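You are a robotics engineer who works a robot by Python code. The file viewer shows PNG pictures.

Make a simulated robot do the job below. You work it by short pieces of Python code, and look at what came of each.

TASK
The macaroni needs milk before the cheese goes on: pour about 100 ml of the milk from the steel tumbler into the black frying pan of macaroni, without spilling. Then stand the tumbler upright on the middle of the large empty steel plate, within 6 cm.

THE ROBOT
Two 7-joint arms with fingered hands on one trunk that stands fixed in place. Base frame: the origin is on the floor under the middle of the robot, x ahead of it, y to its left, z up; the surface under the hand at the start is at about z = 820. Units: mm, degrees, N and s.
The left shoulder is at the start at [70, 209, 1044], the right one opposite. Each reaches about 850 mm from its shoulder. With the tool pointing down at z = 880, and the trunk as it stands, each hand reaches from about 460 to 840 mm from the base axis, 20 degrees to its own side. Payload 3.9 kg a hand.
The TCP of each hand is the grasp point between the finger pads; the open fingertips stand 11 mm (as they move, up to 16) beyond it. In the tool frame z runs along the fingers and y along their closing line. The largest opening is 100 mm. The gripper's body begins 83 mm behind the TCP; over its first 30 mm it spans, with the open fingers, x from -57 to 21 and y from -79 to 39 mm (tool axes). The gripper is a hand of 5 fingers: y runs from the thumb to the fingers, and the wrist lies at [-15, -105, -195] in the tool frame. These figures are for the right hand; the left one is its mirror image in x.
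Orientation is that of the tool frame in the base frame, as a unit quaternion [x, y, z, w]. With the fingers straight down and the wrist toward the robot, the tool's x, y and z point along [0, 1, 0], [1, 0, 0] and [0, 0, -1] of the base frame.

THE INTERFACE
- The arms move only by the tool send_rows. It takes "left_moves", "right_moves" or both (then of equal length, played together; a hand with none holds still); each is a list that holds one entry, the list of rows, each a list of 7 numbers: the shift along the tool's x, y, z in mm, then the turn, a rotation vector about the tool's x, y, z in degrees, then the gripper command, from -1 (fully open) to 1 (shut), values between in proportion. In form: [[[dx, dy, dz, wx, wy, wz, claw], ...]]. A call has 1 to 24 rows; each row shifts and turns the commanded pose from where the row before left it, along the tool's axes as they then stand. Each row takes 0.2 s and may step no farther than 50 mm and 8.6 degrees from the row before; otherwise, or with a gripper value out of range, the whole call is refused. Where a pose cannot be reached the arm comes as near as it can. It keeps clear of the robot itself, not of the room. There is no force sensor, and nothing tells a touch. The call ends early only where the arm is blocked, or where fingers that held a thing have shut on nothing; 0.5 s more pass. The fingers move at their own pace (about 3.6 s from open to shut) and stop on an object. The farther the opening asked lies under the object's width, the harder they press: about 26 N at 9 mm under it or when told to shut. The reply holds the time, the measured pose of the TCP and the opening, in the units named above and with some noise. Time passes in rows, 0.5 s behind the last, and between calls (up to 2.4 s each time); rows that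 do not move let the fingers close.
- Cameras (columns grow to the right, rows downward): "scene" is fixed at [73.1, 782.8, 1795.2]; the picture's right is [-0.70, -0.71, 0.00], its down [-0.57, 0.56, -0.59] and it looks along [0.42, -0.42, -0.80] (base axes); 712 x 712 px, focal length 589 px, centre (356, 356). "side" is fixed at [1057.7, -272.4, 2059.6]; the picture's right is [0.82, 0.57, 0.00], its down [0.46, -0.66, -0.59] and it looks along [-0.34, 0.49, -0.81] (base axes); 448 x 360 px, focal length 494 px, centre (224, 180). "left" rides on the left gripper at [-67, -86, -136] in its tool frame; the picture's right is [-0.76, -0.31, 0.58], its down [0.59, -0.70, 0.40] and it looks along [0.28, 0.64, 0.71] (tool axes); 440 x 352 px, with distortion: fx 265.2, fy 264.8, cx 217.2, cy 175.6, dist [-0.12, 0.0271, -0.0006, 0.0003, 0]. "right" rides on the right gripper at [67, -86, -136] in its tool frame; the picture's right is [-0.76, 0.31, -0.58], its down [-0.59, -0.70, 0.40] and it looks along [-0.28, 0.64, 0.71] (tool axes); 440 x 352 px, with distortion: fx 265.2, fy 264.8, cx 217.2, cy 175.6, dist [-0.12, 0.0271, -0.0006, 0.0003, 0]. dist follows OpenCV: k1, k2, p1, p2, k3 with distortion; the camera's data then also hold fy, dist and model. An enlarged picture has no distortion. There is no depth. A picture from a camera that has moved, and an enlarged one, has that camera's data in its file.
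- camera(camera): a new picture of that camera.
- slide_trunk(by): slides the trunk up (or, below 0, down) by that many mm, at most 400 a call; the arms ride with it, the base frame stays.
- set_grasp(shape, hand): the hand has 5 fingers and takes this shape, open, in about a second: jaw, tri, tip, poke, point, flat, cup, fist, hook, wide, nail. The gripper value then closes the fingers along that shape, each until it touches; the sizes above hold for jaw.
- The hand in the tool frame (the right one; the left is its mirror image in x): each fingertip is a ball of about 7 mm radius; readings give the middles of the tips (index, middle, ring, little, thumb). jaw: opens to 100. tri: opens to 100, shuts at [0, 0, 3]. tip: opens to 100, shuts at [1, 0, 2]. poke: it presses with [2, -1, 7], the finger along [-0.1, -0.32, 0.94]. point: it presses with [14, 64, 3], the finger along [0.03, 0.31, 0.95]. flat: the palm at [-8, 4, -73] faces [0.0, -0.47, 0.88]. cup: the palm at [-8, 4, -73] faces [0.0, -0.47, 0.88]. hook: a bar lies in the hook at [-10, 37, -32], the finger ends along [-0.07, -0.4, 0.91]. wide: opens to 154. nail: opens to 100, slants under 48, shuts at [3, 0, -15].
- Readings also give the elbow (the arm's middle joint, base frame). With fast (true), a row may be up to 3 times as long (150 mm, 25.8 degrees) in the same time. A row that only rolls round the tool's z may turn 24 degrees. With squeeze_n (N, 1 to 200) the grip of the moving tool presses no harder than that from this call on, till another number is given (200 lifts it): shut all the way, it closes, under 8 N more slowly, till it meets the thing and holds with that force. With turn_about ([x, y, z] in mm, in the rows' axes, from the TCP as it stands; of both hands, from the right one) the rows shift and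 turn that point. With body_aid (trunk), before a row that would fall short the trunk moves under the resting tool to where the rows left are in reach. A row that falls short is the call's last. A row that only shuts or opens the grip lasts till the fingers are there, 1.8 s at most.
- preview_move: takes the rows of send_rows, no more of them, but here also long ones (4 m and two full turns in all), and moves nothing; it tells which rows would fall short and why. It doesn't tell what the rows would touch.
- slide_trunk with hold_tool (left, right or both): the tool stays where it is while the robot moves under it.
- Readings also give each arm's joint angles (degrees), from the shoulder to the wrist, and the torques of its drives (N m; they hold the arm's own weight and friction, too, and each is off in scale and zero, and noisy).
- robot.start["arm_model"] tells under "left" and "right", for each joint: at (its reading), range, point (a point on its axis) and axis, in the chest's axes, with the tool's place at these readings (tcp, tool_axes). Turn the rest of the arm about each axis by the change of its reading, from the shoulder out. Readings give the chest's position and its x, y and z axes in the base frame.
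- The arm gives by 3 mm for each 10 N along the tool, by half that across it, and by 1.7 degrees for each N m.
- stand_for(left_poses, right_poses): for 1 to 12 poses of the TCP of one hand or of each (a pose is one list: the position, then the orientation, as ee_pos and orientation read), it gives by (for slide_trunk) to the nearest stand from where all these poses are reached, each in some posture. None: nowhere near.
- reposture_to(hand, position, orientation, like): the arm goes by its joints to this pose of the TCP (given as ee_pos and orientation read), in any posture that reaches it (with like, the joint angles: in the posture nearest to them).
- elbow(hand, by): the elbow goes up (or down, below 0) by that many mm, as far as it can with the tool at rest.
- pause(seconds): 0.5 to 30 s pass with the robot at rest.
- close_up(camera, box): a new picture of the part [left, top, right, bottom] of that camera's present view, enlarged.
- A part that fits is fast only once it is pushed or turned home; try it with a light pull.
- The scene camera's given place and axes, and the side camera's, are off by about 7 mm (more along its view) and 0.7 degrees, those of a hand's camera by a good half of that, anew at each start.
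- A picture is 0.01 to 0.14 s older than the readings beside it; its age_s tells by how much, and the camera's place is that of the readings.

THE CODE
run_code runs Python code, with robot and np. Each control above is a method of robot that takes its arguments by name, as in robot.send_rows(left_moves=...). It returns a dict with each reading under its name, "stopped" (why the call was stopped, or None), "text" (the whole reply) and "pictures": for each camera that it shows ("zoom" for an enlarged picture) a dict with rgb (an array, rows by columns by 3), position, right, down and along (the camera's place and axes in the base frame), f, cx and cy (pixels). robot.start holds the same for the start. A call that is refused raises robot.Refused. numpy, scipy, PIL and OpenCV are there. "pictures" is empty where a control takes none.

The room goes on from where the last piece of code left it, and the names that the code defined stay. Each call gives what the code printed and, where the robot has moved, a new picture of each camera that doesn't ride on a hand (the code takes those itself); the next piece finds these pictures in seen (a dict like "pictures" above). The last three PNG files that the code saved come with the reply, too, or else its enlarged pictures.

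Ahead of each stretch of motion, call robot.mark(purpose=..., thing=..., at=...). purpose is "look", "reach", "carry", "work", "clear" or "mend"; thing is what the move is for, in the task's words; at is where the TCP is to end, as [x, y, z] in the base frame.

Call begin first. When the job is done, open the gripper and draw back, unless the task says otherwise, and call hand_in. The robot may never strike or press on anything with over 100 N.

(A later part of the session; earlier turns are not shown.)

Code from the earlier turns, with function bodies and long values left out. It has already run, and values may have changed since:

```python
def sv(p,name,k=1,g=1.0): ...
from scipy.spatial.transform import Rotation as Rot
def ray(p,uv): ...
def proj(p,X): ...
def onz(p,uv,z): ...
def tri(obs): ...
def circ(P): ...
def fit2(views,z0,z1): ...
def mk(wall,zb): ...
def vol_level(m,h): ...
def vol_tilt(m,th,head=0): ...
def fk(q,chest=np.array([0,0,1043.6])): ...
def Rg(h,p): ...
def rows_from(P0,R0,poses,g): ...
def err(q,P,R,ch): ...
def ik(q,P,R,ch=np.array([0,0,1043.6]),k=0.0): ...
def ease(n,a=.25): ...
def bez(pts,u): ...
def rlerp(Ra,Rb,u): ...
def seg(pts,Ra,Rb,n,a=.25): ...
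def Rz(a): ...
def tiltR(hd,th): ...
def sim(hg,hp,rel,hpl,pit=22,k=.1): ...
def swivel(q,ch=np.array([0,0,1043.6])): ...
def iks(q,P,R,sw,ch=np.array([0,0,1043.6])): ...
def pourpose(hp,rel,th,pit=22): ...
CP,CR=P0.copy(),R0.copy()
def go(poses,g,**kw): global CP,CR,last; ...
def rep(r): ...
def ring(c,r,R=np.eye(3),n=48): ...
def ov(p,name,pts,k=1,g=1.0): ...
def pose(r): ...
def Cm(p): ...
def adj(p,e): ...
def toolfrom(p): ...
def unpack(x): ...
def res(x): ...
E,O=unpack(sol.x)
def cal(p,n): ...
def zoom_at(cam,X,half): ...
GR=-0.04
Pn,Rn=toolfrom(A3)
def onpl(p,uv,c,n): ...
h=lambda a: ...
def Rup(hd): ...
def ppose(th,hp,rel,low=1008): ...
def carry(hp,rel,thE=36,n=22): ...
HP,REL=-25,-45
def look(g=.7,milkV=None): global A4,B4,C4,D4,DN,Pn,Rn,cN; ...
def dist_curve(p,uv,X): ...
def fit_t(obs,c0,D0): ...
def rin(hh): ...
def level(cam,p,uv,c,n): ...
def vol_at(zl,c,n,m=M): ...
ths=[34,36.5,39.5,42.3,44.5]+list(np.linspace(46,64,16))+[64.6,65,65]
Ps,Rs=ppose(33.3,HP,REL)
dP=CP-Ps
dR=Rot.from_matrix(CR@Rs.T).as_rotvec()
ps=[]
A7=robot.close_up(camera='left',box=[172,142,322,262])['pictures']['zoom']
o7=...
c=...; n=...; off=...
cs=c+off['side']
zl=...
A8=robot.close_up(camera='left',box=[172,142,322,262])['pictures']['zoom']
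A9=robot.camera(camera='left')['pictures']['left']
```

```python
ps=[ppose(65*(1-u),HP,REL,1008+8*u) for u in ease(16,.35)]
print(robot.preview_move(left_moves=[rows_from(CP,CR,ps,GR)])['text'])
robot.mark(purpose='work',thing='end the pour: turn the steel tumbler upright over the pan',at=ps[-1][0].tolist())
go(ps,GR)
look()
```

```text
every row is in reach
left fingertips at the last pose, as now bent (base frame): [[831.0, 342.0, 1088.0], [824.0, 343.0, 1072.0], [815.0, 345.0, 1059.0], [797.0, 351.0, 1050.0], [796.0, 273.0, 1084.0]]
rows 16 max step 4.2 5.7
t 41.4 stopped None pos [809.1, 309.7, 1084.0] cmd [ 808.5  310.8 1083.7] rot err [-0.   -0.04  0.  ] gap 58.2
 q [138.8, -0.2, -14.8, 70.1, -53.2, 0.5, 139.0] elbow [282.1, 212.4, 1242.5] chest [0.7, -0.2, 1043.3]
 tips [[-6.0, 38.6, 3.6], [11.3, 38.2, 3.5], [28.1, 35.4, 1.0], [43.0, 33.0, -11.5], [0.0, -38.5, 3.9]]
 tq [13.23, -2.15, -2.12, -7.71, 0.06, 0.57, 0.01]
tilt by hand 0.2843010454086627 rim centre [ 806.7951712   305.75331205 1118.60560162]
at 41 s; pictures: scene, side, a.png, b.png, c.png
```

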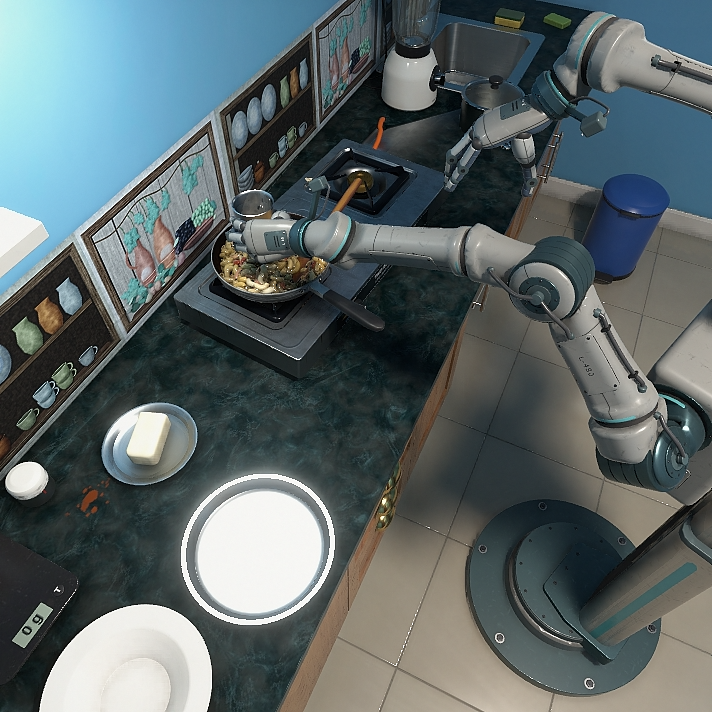

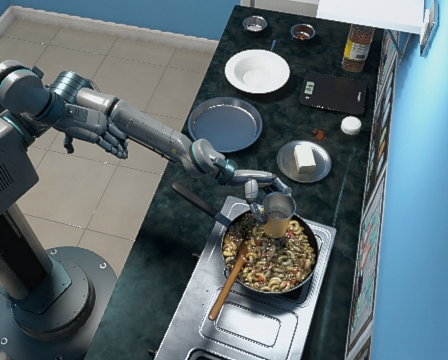

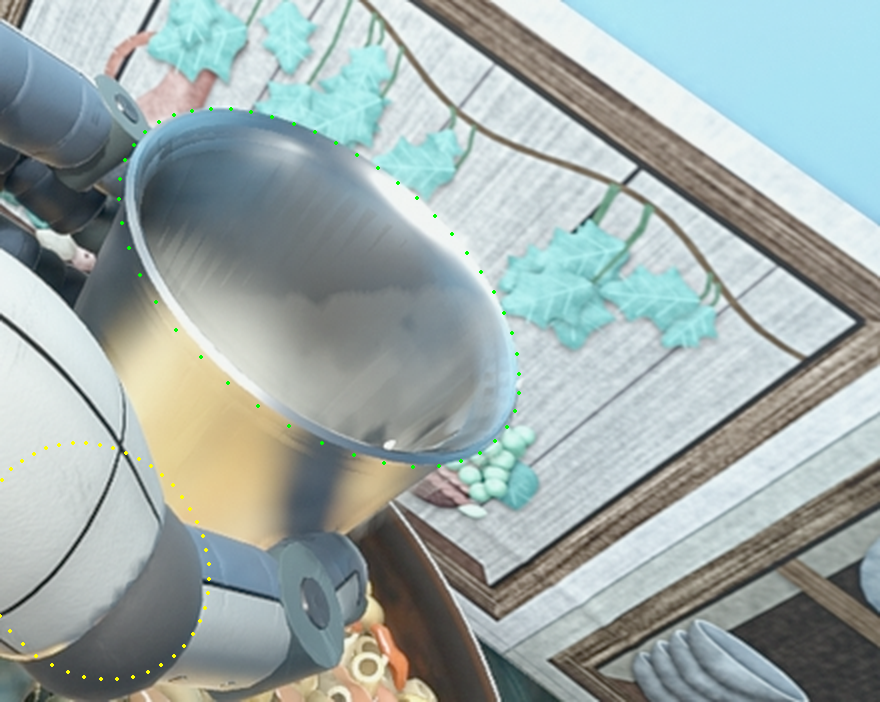

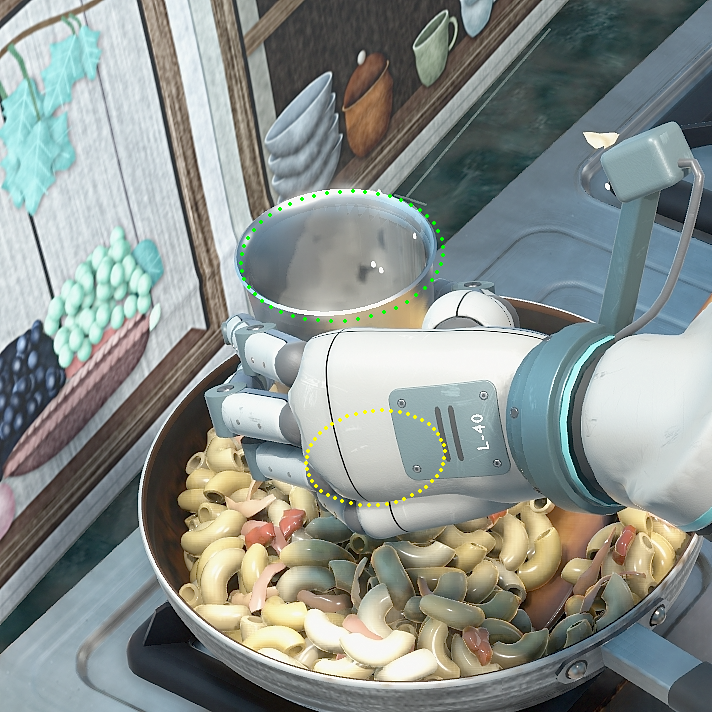

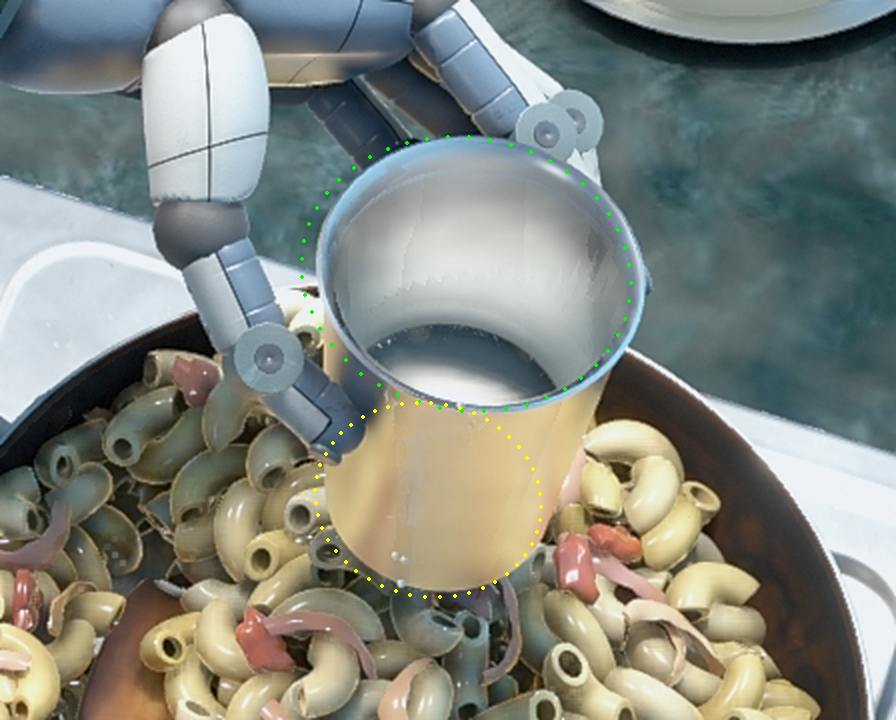

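```python
o9=[('left',A4,h([(125,195),(137,145),(175,116),(220,108),(300,124),(370,161),(450,225),(500,300),(519,375),(505,428),(470,457),(425,466),(360,454),(290,420),(220,368),(165,305),(137,250)]),'rim'),
('left',A4,h([(115,218),(80,300),(425,478),(350,528)]),'sil'),
('side',C4,h([(316,262),(340,197),(400,150),(475,136),(560,158),(622,212),(647,285),(628,348),(575,395),(495,413),(410,394),(342,337)]),'rim'),
('side',C4,h([(330,520),(352,555),(390,580),(440,591),(490,585),(530,558)]),'base'),
('side',C4,h([(324,350),(326,480),(605,392),(560,495)]),'sil'),
('scene',B4,np.array([(235,260),(255,220),(300,195),(350,187),(410,205),(439,245),(420,285),(370,311),(325,317),(265,303)]),'rim')]
c,D,e,off=fit_t(o9,cN,DN);n=D[:,2];print(c,np.degrees(n[:2]),e,off)
zl=level('side',C4,h([(368,348),(400,330),(440,323),(480,329),(520,347),(556,388)]),c+off['side'],n)-off['side'][2]
print((zl-c[2]).round(1));hl=np.nanmean(zl)-c[2]+102.5
for m in (mk(2.1,3),mk(1,1.5)): print('level',hl,'poured',vol_level(m,102.5-35.7)-vol_level(m,hl))
print(Rn.T@(c-Pn),Rn.T@n)
C5=zoom_at('side',c-[0,0,45],37);sv(C5,'a.png',2.5,.9)
sv(robot.close_up(camera='side',box=[180,180,350,330])['pictures']['zoom'],'b.png',2.5)
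```

```text
[ 807.6838369   305.68280608 1118.63745714] [ 0.6139506  -0.04834428] 0.5451941295709092 {'left': array([-3.58284371e-05, -5.17376704e-05, -3.27284278e-05]), 'scene': array([0.13020494, 1.41520209, 1.76376488]), 'side': array([2.10899898, 1.81845877, 0.28186612])}
[-67.5 -67.5 -67.8 -68.5 -68.7 -70.2]
level 34.11741281435184 poured 93.46918295405412
level 34.11741281435184 poured 100.41382442907148
[-31.19165637  -2.02331139 -14.20894268] [-0.91589045 -0.02127436 -0.40086417]
at 41 s; pictures: a.png, b.png
```

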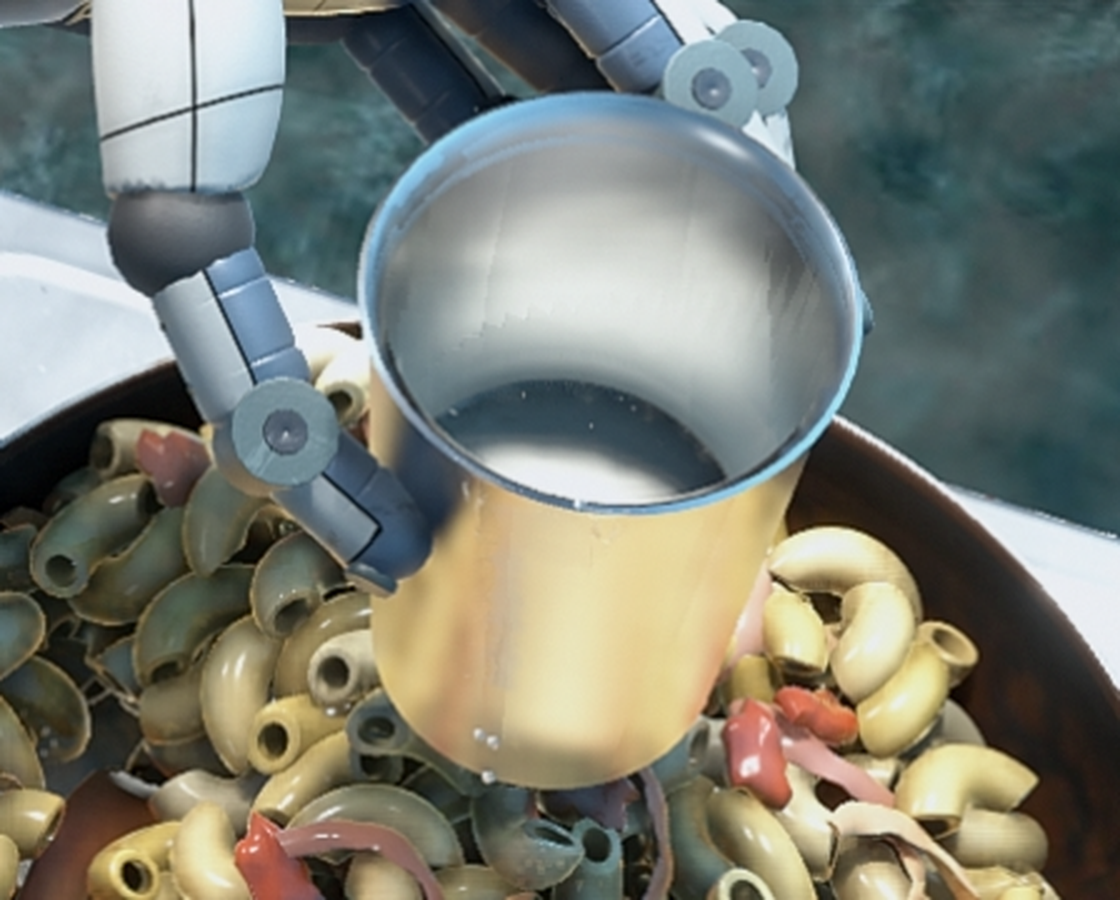

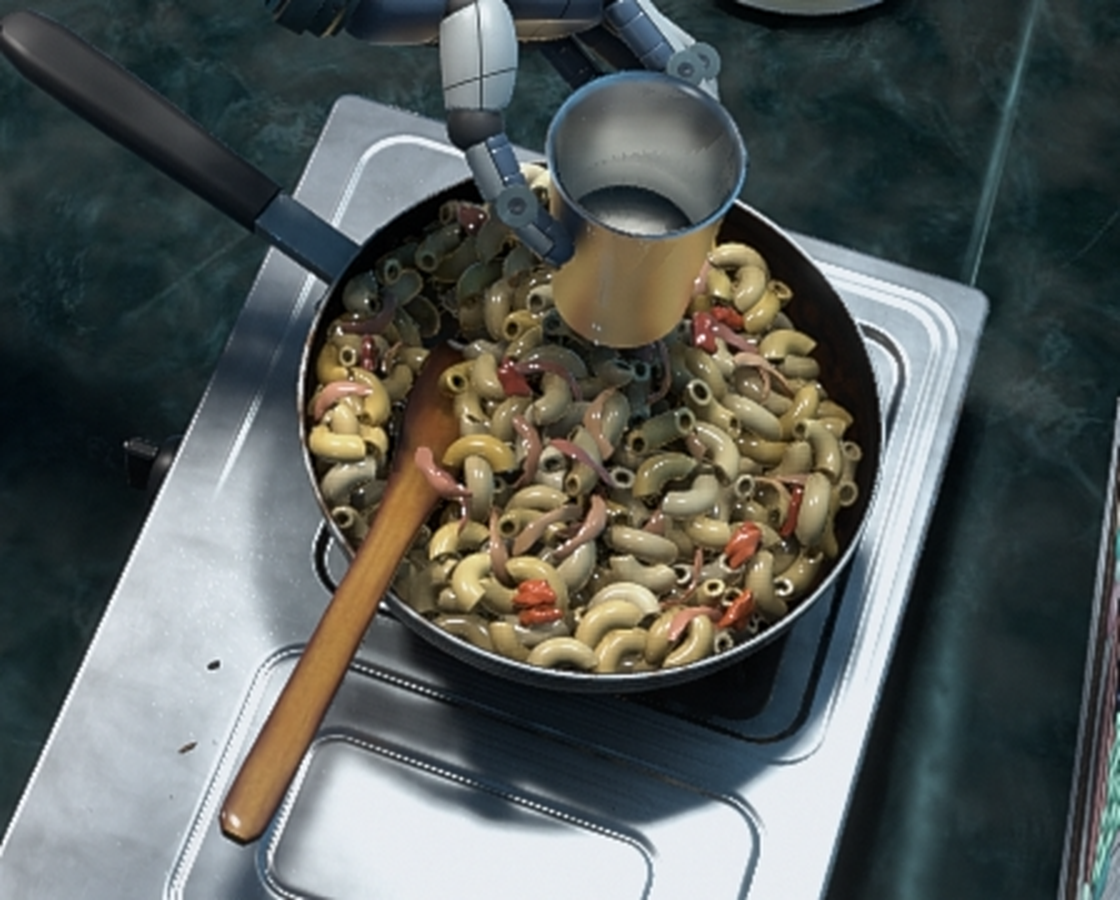

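```python
c_t=Rn.T@(c-Pn);n_t=Rn.T@n
Rp=Rup(8);Pp=np.array([421,653.5,924.2+1.8])-Rp@c_t;print(Pp)
ctrl=[CP,CP+[-150,150,25],Pp+[0,0,210],Pp]
us=np.linspace(0,1,400);XY=np.array([bez(ctrl,u) for u in us]);sl=np.r_[0,np.cumsum(np.linalg.norm(np.diff(XY,axis=0),axis=1))]
t=np.arange(1,25)/24;sm=10*t**3-15*t**4+6*t**5;sm=.6*sm+.4*(3*t*t-2*t**3)
ps=[]
for f in sm:
    u=np.interp(f*sl[-1],sl,us);w=min(1,f/.9);ps.append((bez(ctrl,u),rlerp(CR,Rp,w*w*(3-2*w))))
q=np.array(last['left_joint angles'])
for P,R in ps:
    q=ik(q,P,R,k=.05);print(P.round(),q.round(),fk(q)[2][3].round(),np.linalg.norm(P[:2]-[818,275]).round())
print(robot.preview_move(left_moves=[rows_from(CP,CR,ps,GR)])['text'])
```

```text
[421.32490099 654.8522766  891.6929591 ]
[ 807.  312. 1084.] [139.   0. -15.  70. -53.   0. 138.] [ 280.  217. 1242.] 38.0
[ 804.  316. 1084.] [140.   0. -15.  72. -53.   1. 138.] [ 278.  218. 1245.] 43.0
[ 797.  322. 1086.] [141.   0. -16.  73. -53.   3. 137.] [ 274.  218. 1249.] 52.0
[ 786.  333. 1087.] [143.   0. -17.  76. -52.   5. 136.] [ 267.  219. 1255.] 66.0
[ 772.  347. 1089.] [145.   0. -19.  80. -52.   7. 134.] [ 259.  219. 1263.] 86.0
[ 753.  364. 1091.] [147.  -0. -22.  84. -52.  10. 133.] [ 249.  218. 1271.] 110.0
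[ 731.  385. 1093.] [150.  -1. -25.  89. -51.  12. 131.] [ 238.  216. 1280.] 140.0
[ 706.  409. 1094.] [152.  -2. -28.  93. -50.  15. 130.] [ 227.  213. 1287.] 175.0
[ 677.  435. 1094.] [155.  -3. -32.  98. -49.  18. 128.] [ 216.  209. 1294.] 213.0
[ 646.  462. 1092.] [156.  -4. -36. 103. -48.  20. 126.] [ 207.  205. 1299.] 254.0
[ 614.  491. 1088.] [158.  -5. -40. 107. -46.  22. 124.] [ 201.  201. 1302.] 297.0
[ 581.  520. 1082.] [158.  -6. -44. 111. -45.  25. 122.] [ 199.  200. 1303.] 341.0
[ 548.  548. 1072.] [157.  -6. -49. 115. -43.  28. 120.] [ 200.  201. 1302.] 384.0
[ 517.  575. 1058.] [156.  -5. -53. 117. -42.  32. 117.] [ 205.  207. 1300.] 425.0
[ 488.  599. 1040.] [153.  -3. -56. 119. -41.  37. 114.] [ 214.  218. 1295.] 462.0
[ 464.  619. 1018.] [151.  -0. -59. 120. -40.  42. 111.] [ 225.  234. 1287.] 494.0
[446. 635. 993.] [147.   3. -60. 121. -40.  47. 108.] [ 237.  251. 1276.] 517.0
[434. 645. 967.] [144.   7. -61. 120. -39.  52. 105.] [ 249.  269. 1263.] 533.0
[427. 650. 943.] [140.  10. -60. 120. -38.  57. 102.] [ 259.  284. 1250.] 542.0
[423. 653. 923.] [138.  12. -59. 119. -37.  60. 100.] [ 267.  295. 1237.] 547.0
[422. 654. 908.] [135.  14. -58. 119. -36.  62.  99.] [ 273.  302. 1228.] 549.0
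[421. 655. 898.] [134.  15. -57. 118. -35.  63.  98.] [ 277.  306. 1221.] 549.0
[421. 655. 893.] [133.  15. -57. 118. -35.  64.  98.] [ 279.  308. 1217.] 549.0
[421. 655. 892.] [133.  15. -57. 118. -34.  64.  98.] [ 280.  309. 1216.] 549.0
every row is in reach
left fingertips at the last pose, as now bent (base frame): [[424.0, 694.0, 895.0], [418.0, 692.0, 880.0], [409.0, 687.0, 865.0], [391.0, 683.0, 857.0], [433.0, 617.0, 891.0]]
at 41 s; pictures: scene, side
```

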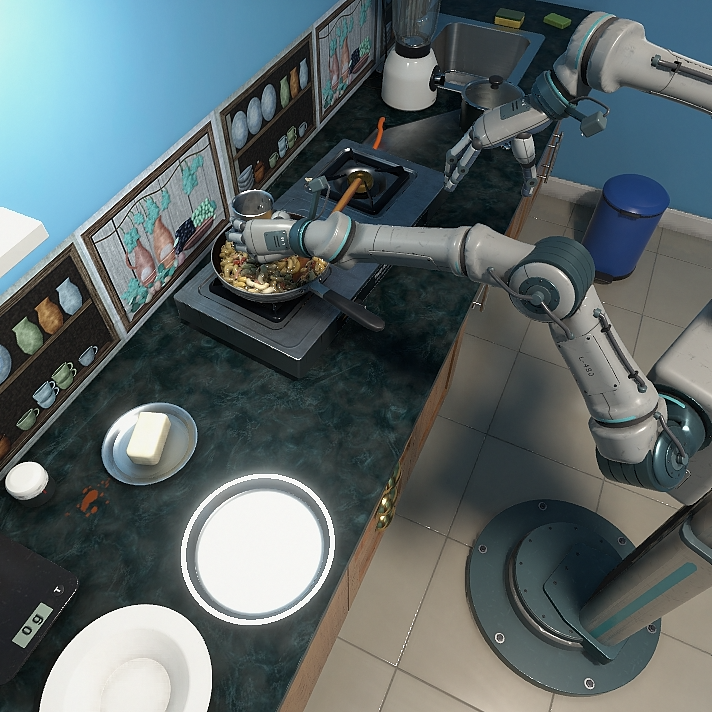

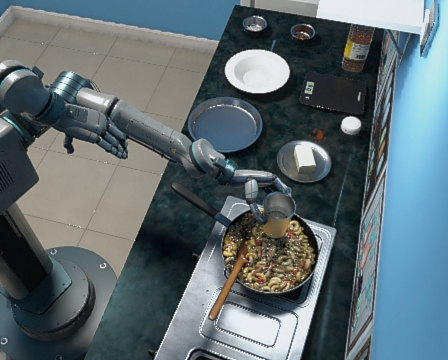

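```python
robot.mark(purpose='carry',thing='steel tumbler to the middle of the large steel plate',at=Pp.tolist())
go(ps,GR)
look(.9)
```

```text
rows 24 max step 44.4 3.9
t 46.5 stopped None pos [423.6, 654.5, 893.2] cmd [421.3 654.9 891.7] rot err [ 0.17  0.09 -0.34] gap 58.3
 q [130.6, 13.7, -57.5, 117.5, -34.6, 64.5, 100.0] elbow [289.9, 300.4, 1208.2] chest [0.2, -0.4, 1043.4]
 tips [[-6.0, 38.6, 3.6], [10.8, 38.0, 3.8], [28.1, 35.4, 1.0], [43.0, 33.0, -11.5], [0.0, -38.5, 3.9]]
 tq [5.67, -5.68, -3.96, -2.91, 0.31, 0.63, -0.24]
tilt by hand 0.05276142120761252 rim centre [422.57732536 651.9657415  928.70589087]
at 46 s; pictures: scene, side, a.png, b.png, c.png
```

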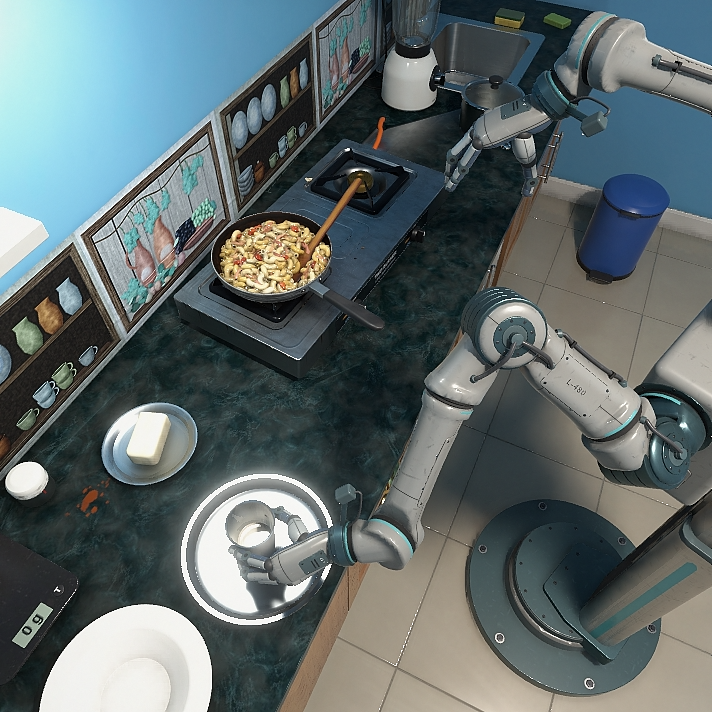

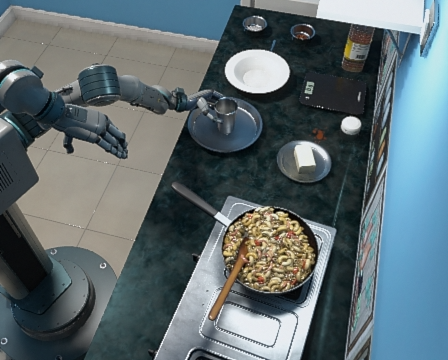

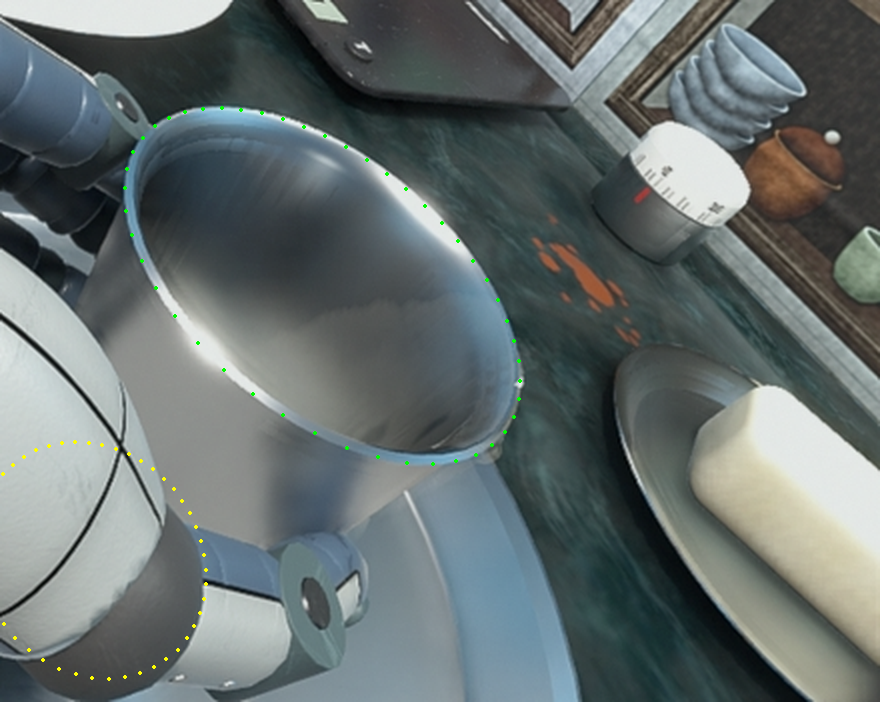

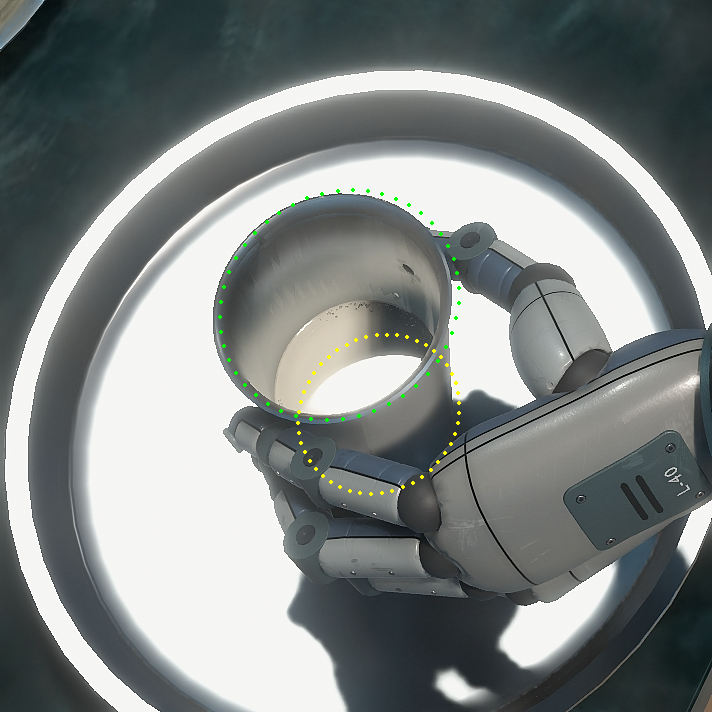

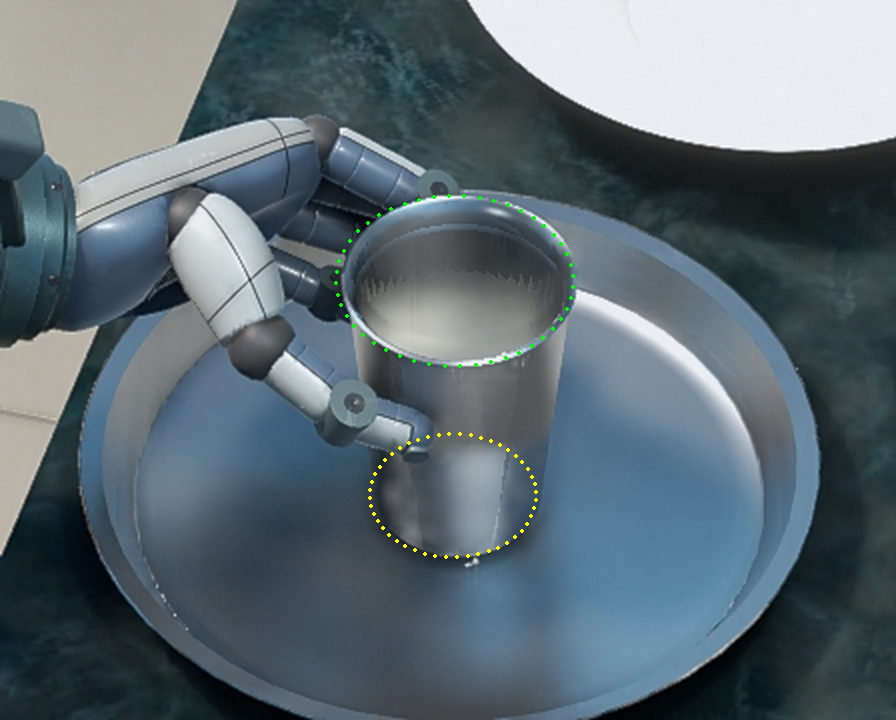

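```python
C6=zoom_at('side',cN-[0,0,85],30);sv(C6,'a.png',2.5,.9)
sv(D4,'b.png',2,.8)
p=robot.camera(camera='left')['pictures']['left'];print(toolfrom(p)[0]);sv(p,'c.png',2,.8)
```

```text
[422.93917916 653.31885628 894.39925288]
at 46 s; pictures: a.png, b.png, c.png
```

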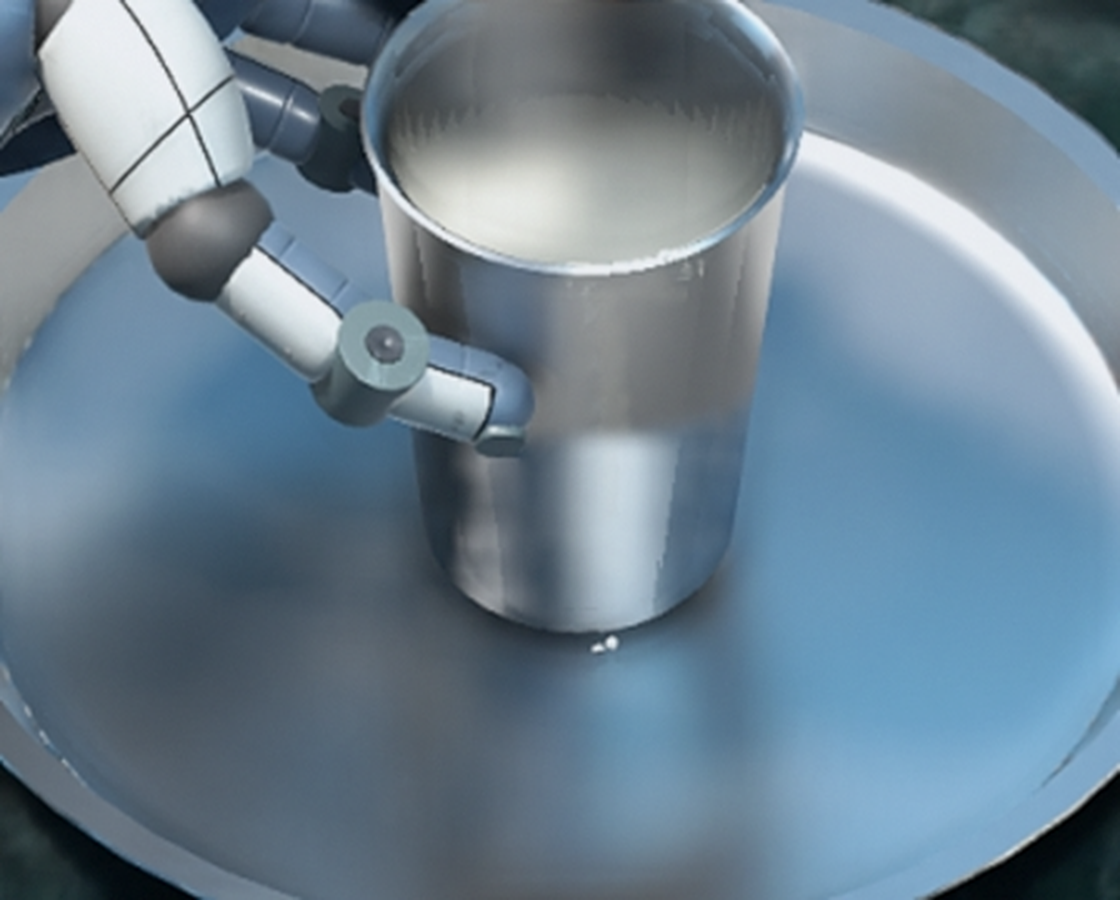

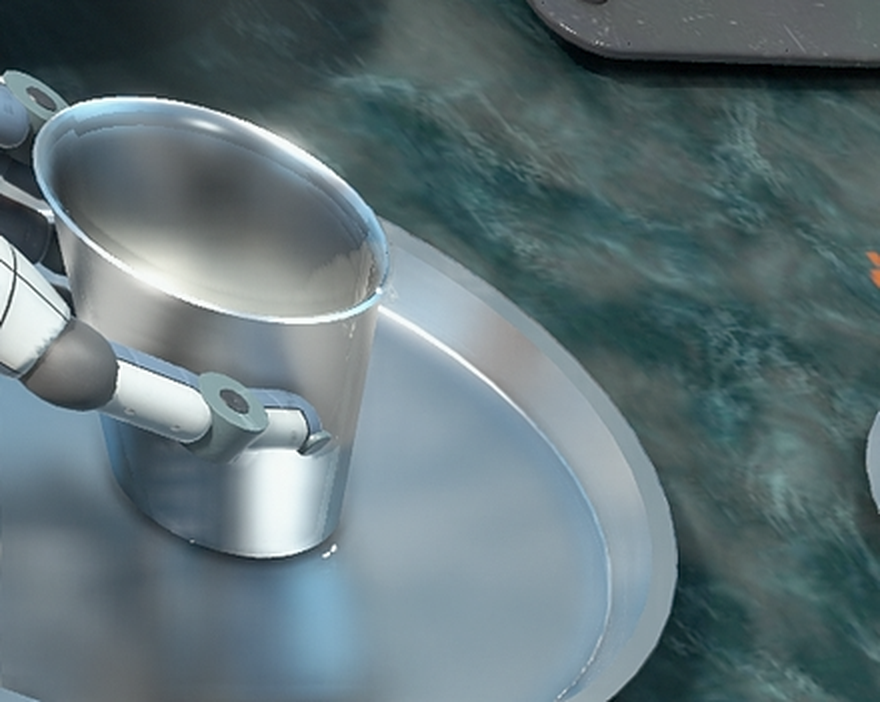

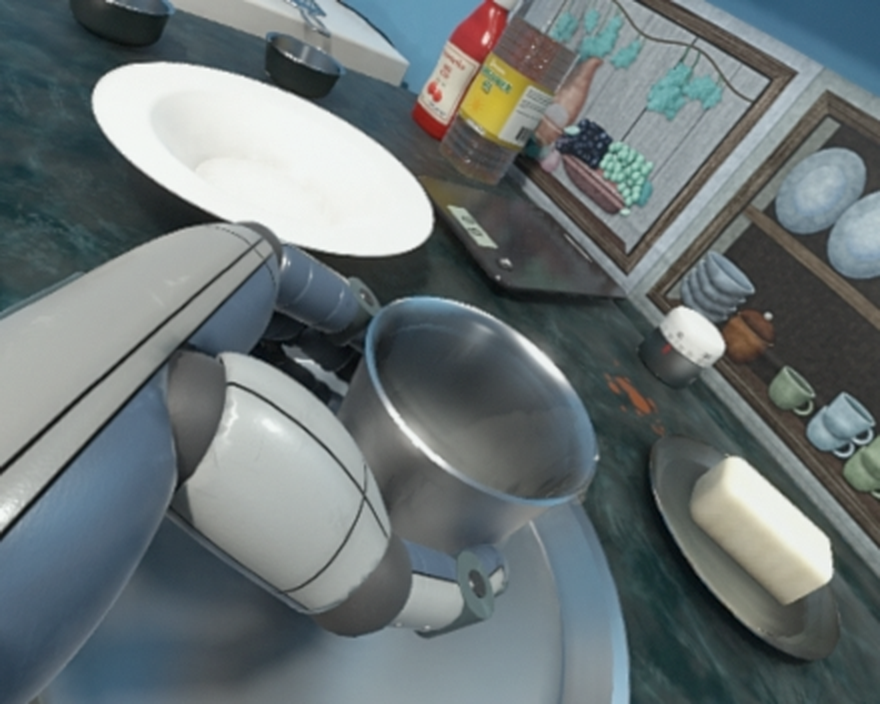

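```python
endP=CP-85*CR[:,2]+[0,0,115]
ps=[(CP.copy(),CR.copy())]+seg([CP,CP-75*CR[:,2],endP],CR,CR,10,.35)
pv=robot.preview_move(left_moves=[rows_from(CP,CR,ps,-1)])['text'];print(pv)
if pv.startswith('every row'):
    robot.mark(purpose='clear',thing='steel tumbler',at=endP.tolist())
    go(ps,-1)
    F1=zoom_at('scene',np.array([422,653,880.]),55);sv(F1,'a.png',1,1)
    sv(robot.close_up(camera='scene',box=[160,130,460,430])['pictures']['zoom'],'b.png',1.5)
    sv(robot.close_up(camera='side',box=[170,85,340,225])['pictures']['zoom'],'c.png',2.5)
```

```text
every row is in reach
left fingertips at the last pose, as now bent (base frame): [[347.0, 684.0, 1044.0], [340.0, 681.0, 1029.0], [331.0, 677.0, 1014.0], [314.0, 673.0, 1006.0], [355.0, 607.0, 1040.0]]
rows 11 max step 27.3 0.0
t 49.9 stopped None pos [345.5, 644.6, 1041.5] cmd [ 344.1  644.7 1040.8] rot err [-0.07  0.24 -0.22] gap 99.7
 q [150.2, -0.5, -79.0, 127.5, -64.3, 59.3, 118.2] elbow [219.3, 234.8, 1292.0] chest [0.4, 0.1, 1043.0]
 tips [[-6.4, 54.6, 0.4], [11.1, 56.9, 4.1], [27.6, 57.0, 0.9], [42.9, 53.3, -21.6], [-0.4, -58.5, 2.9]]
 tq [4.34, -6.43, -3.76, -4.89, 0.69, 0.97, -0.15]
at 50 s; pictures: scene, side, a.png, b.png, c.png
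```

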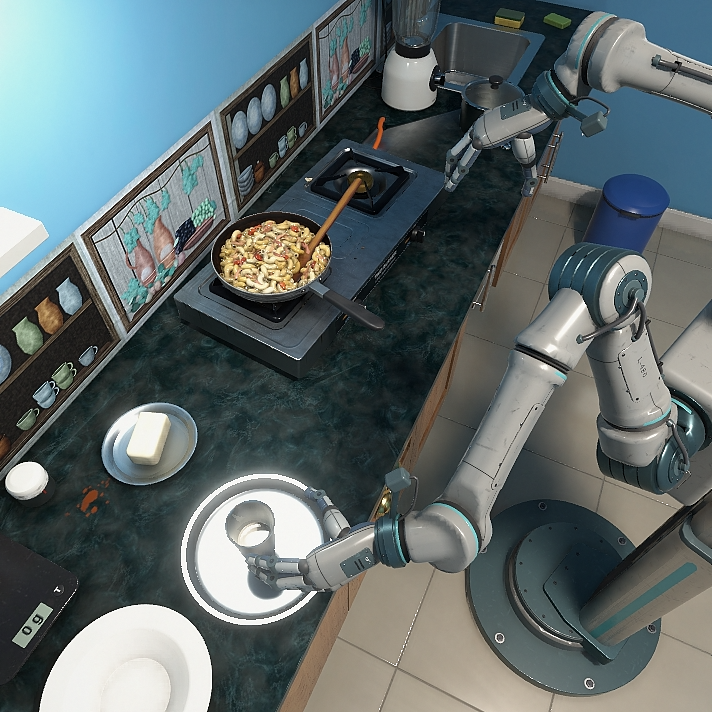

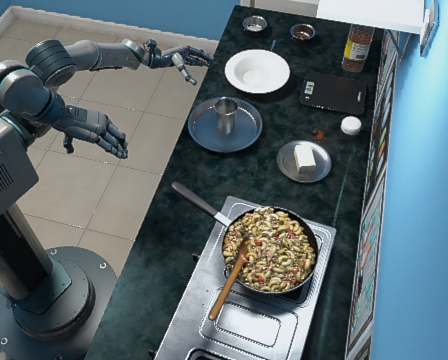

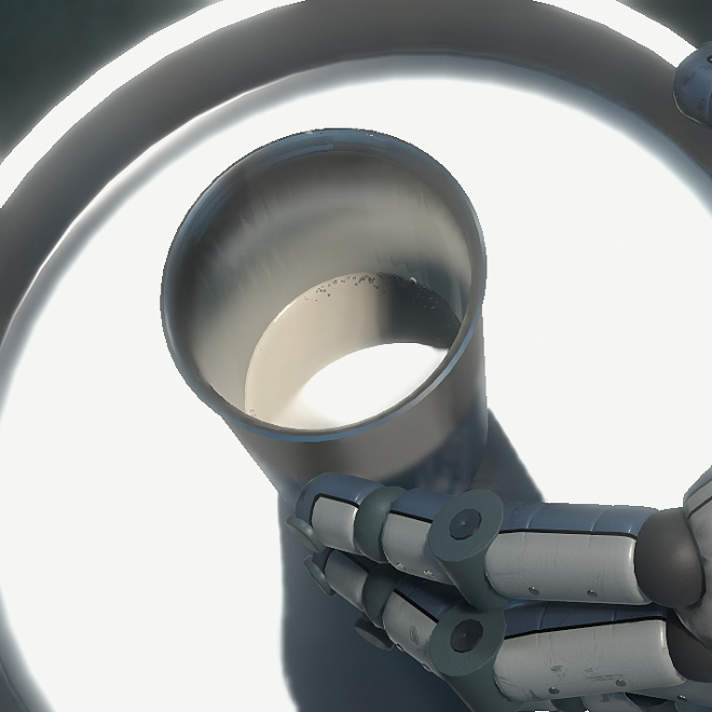

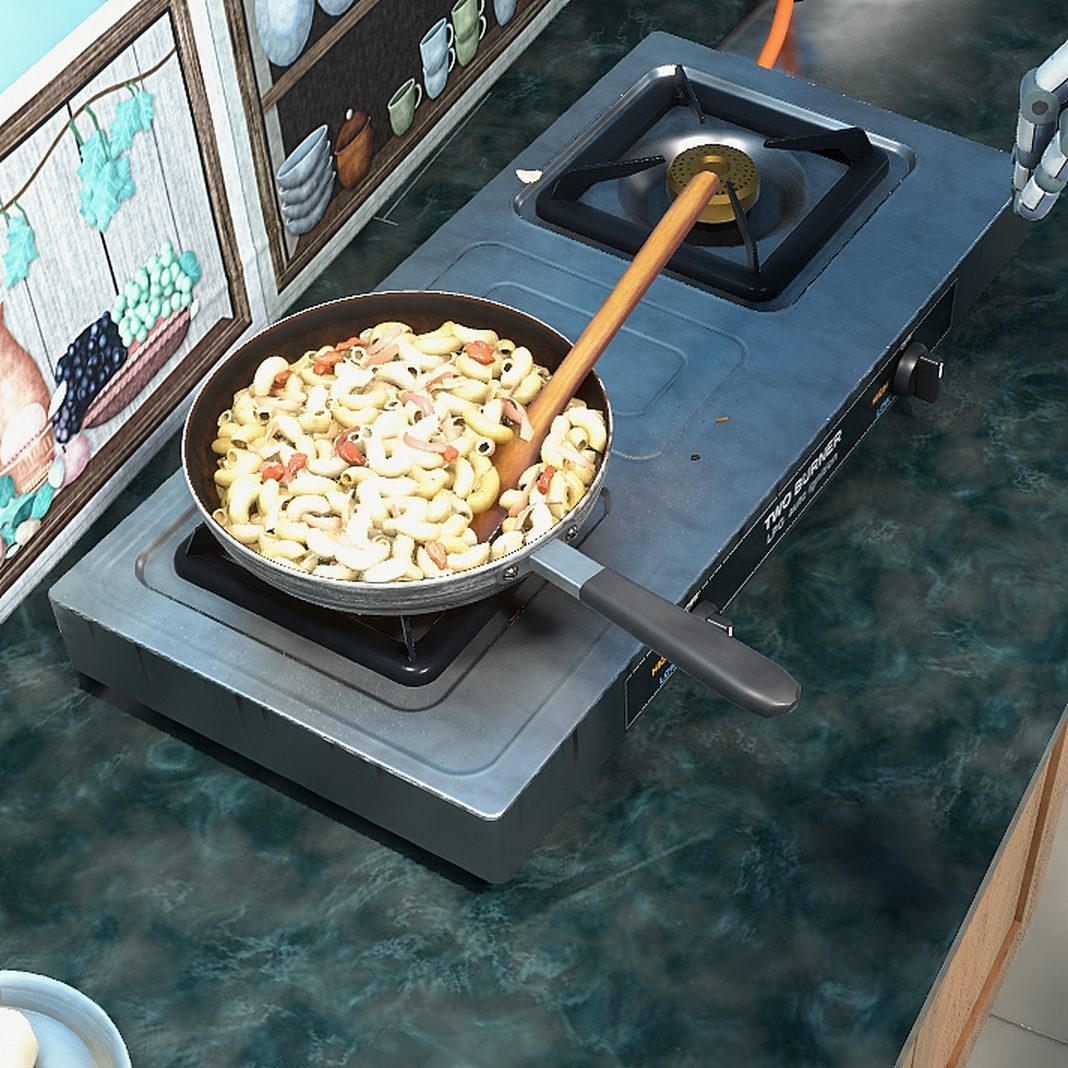

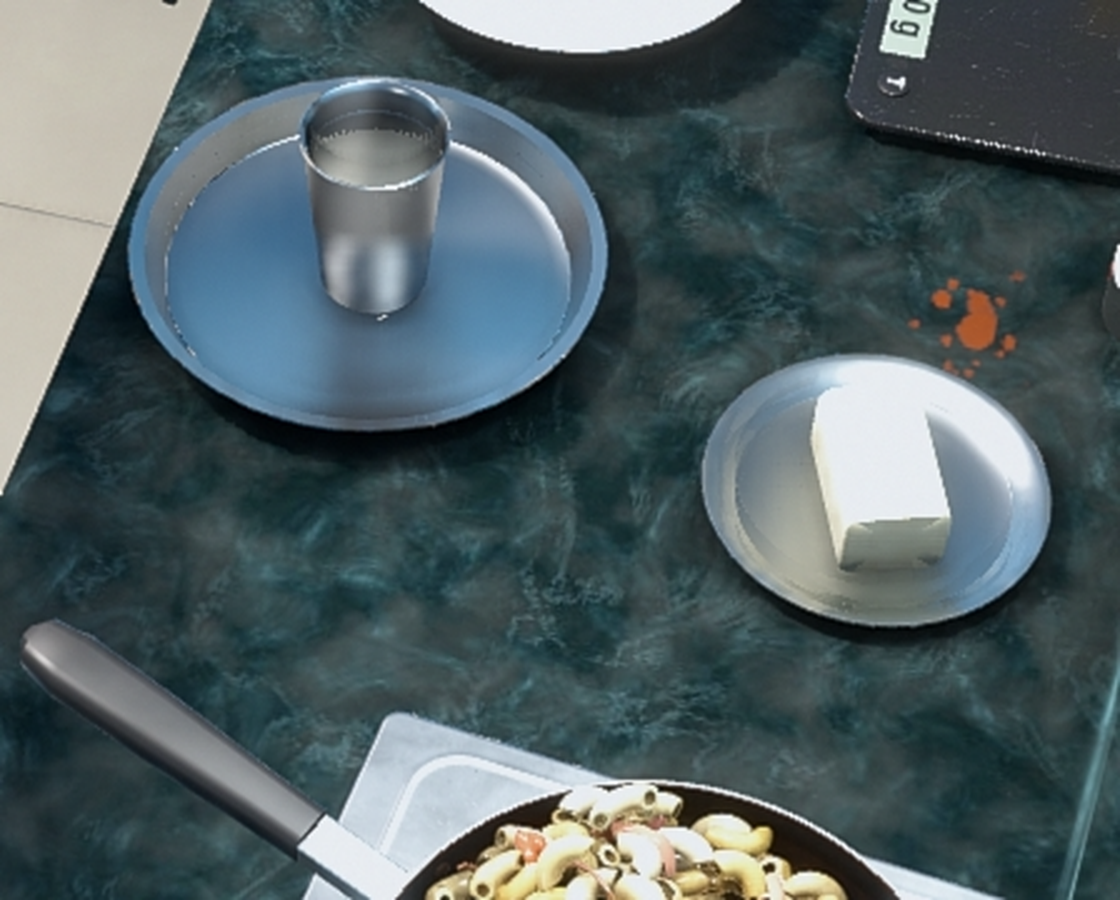

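```python
q=cal(F1,'scene');cr,rr,e=circ(onz(q,[(161,300),(182,220),(245,155),(335,127),(420,150),(470,205),(487,270),(462,355),(400,415),(310,442),(230,420),(180,368)],927))
zl=level('scene',F1,np.array([(245,400),(255,352),(285,308),(325,281),(375,272),(425,286),(460,320)]),np.r_[cr,927],np.array([0,0,1.]))
hl=zl.mean()-927+102.5;print(cr,rr,'off middle',np.linalg.norm(cr-O['plate'][:2]),(zl-927).round(1))
for m in (mk(2.1,3),mk(1,1.5)): print('poured',vol_level(m,102.5-35.7)-vol_level(m,hl))
```

```text
[424.09781997 653.95862482] 38.0269218576142 off middle 3.3567757116112973 [-68.  -68.7 -68.3 -67.9 -68.3 -69.  -70.9]
poured 94.11961742923745
poured 101.11493361842531
at 50 s; pictures: none, as the robot has not moved
```

Request:
hand_in()

```text
Handed in.
```

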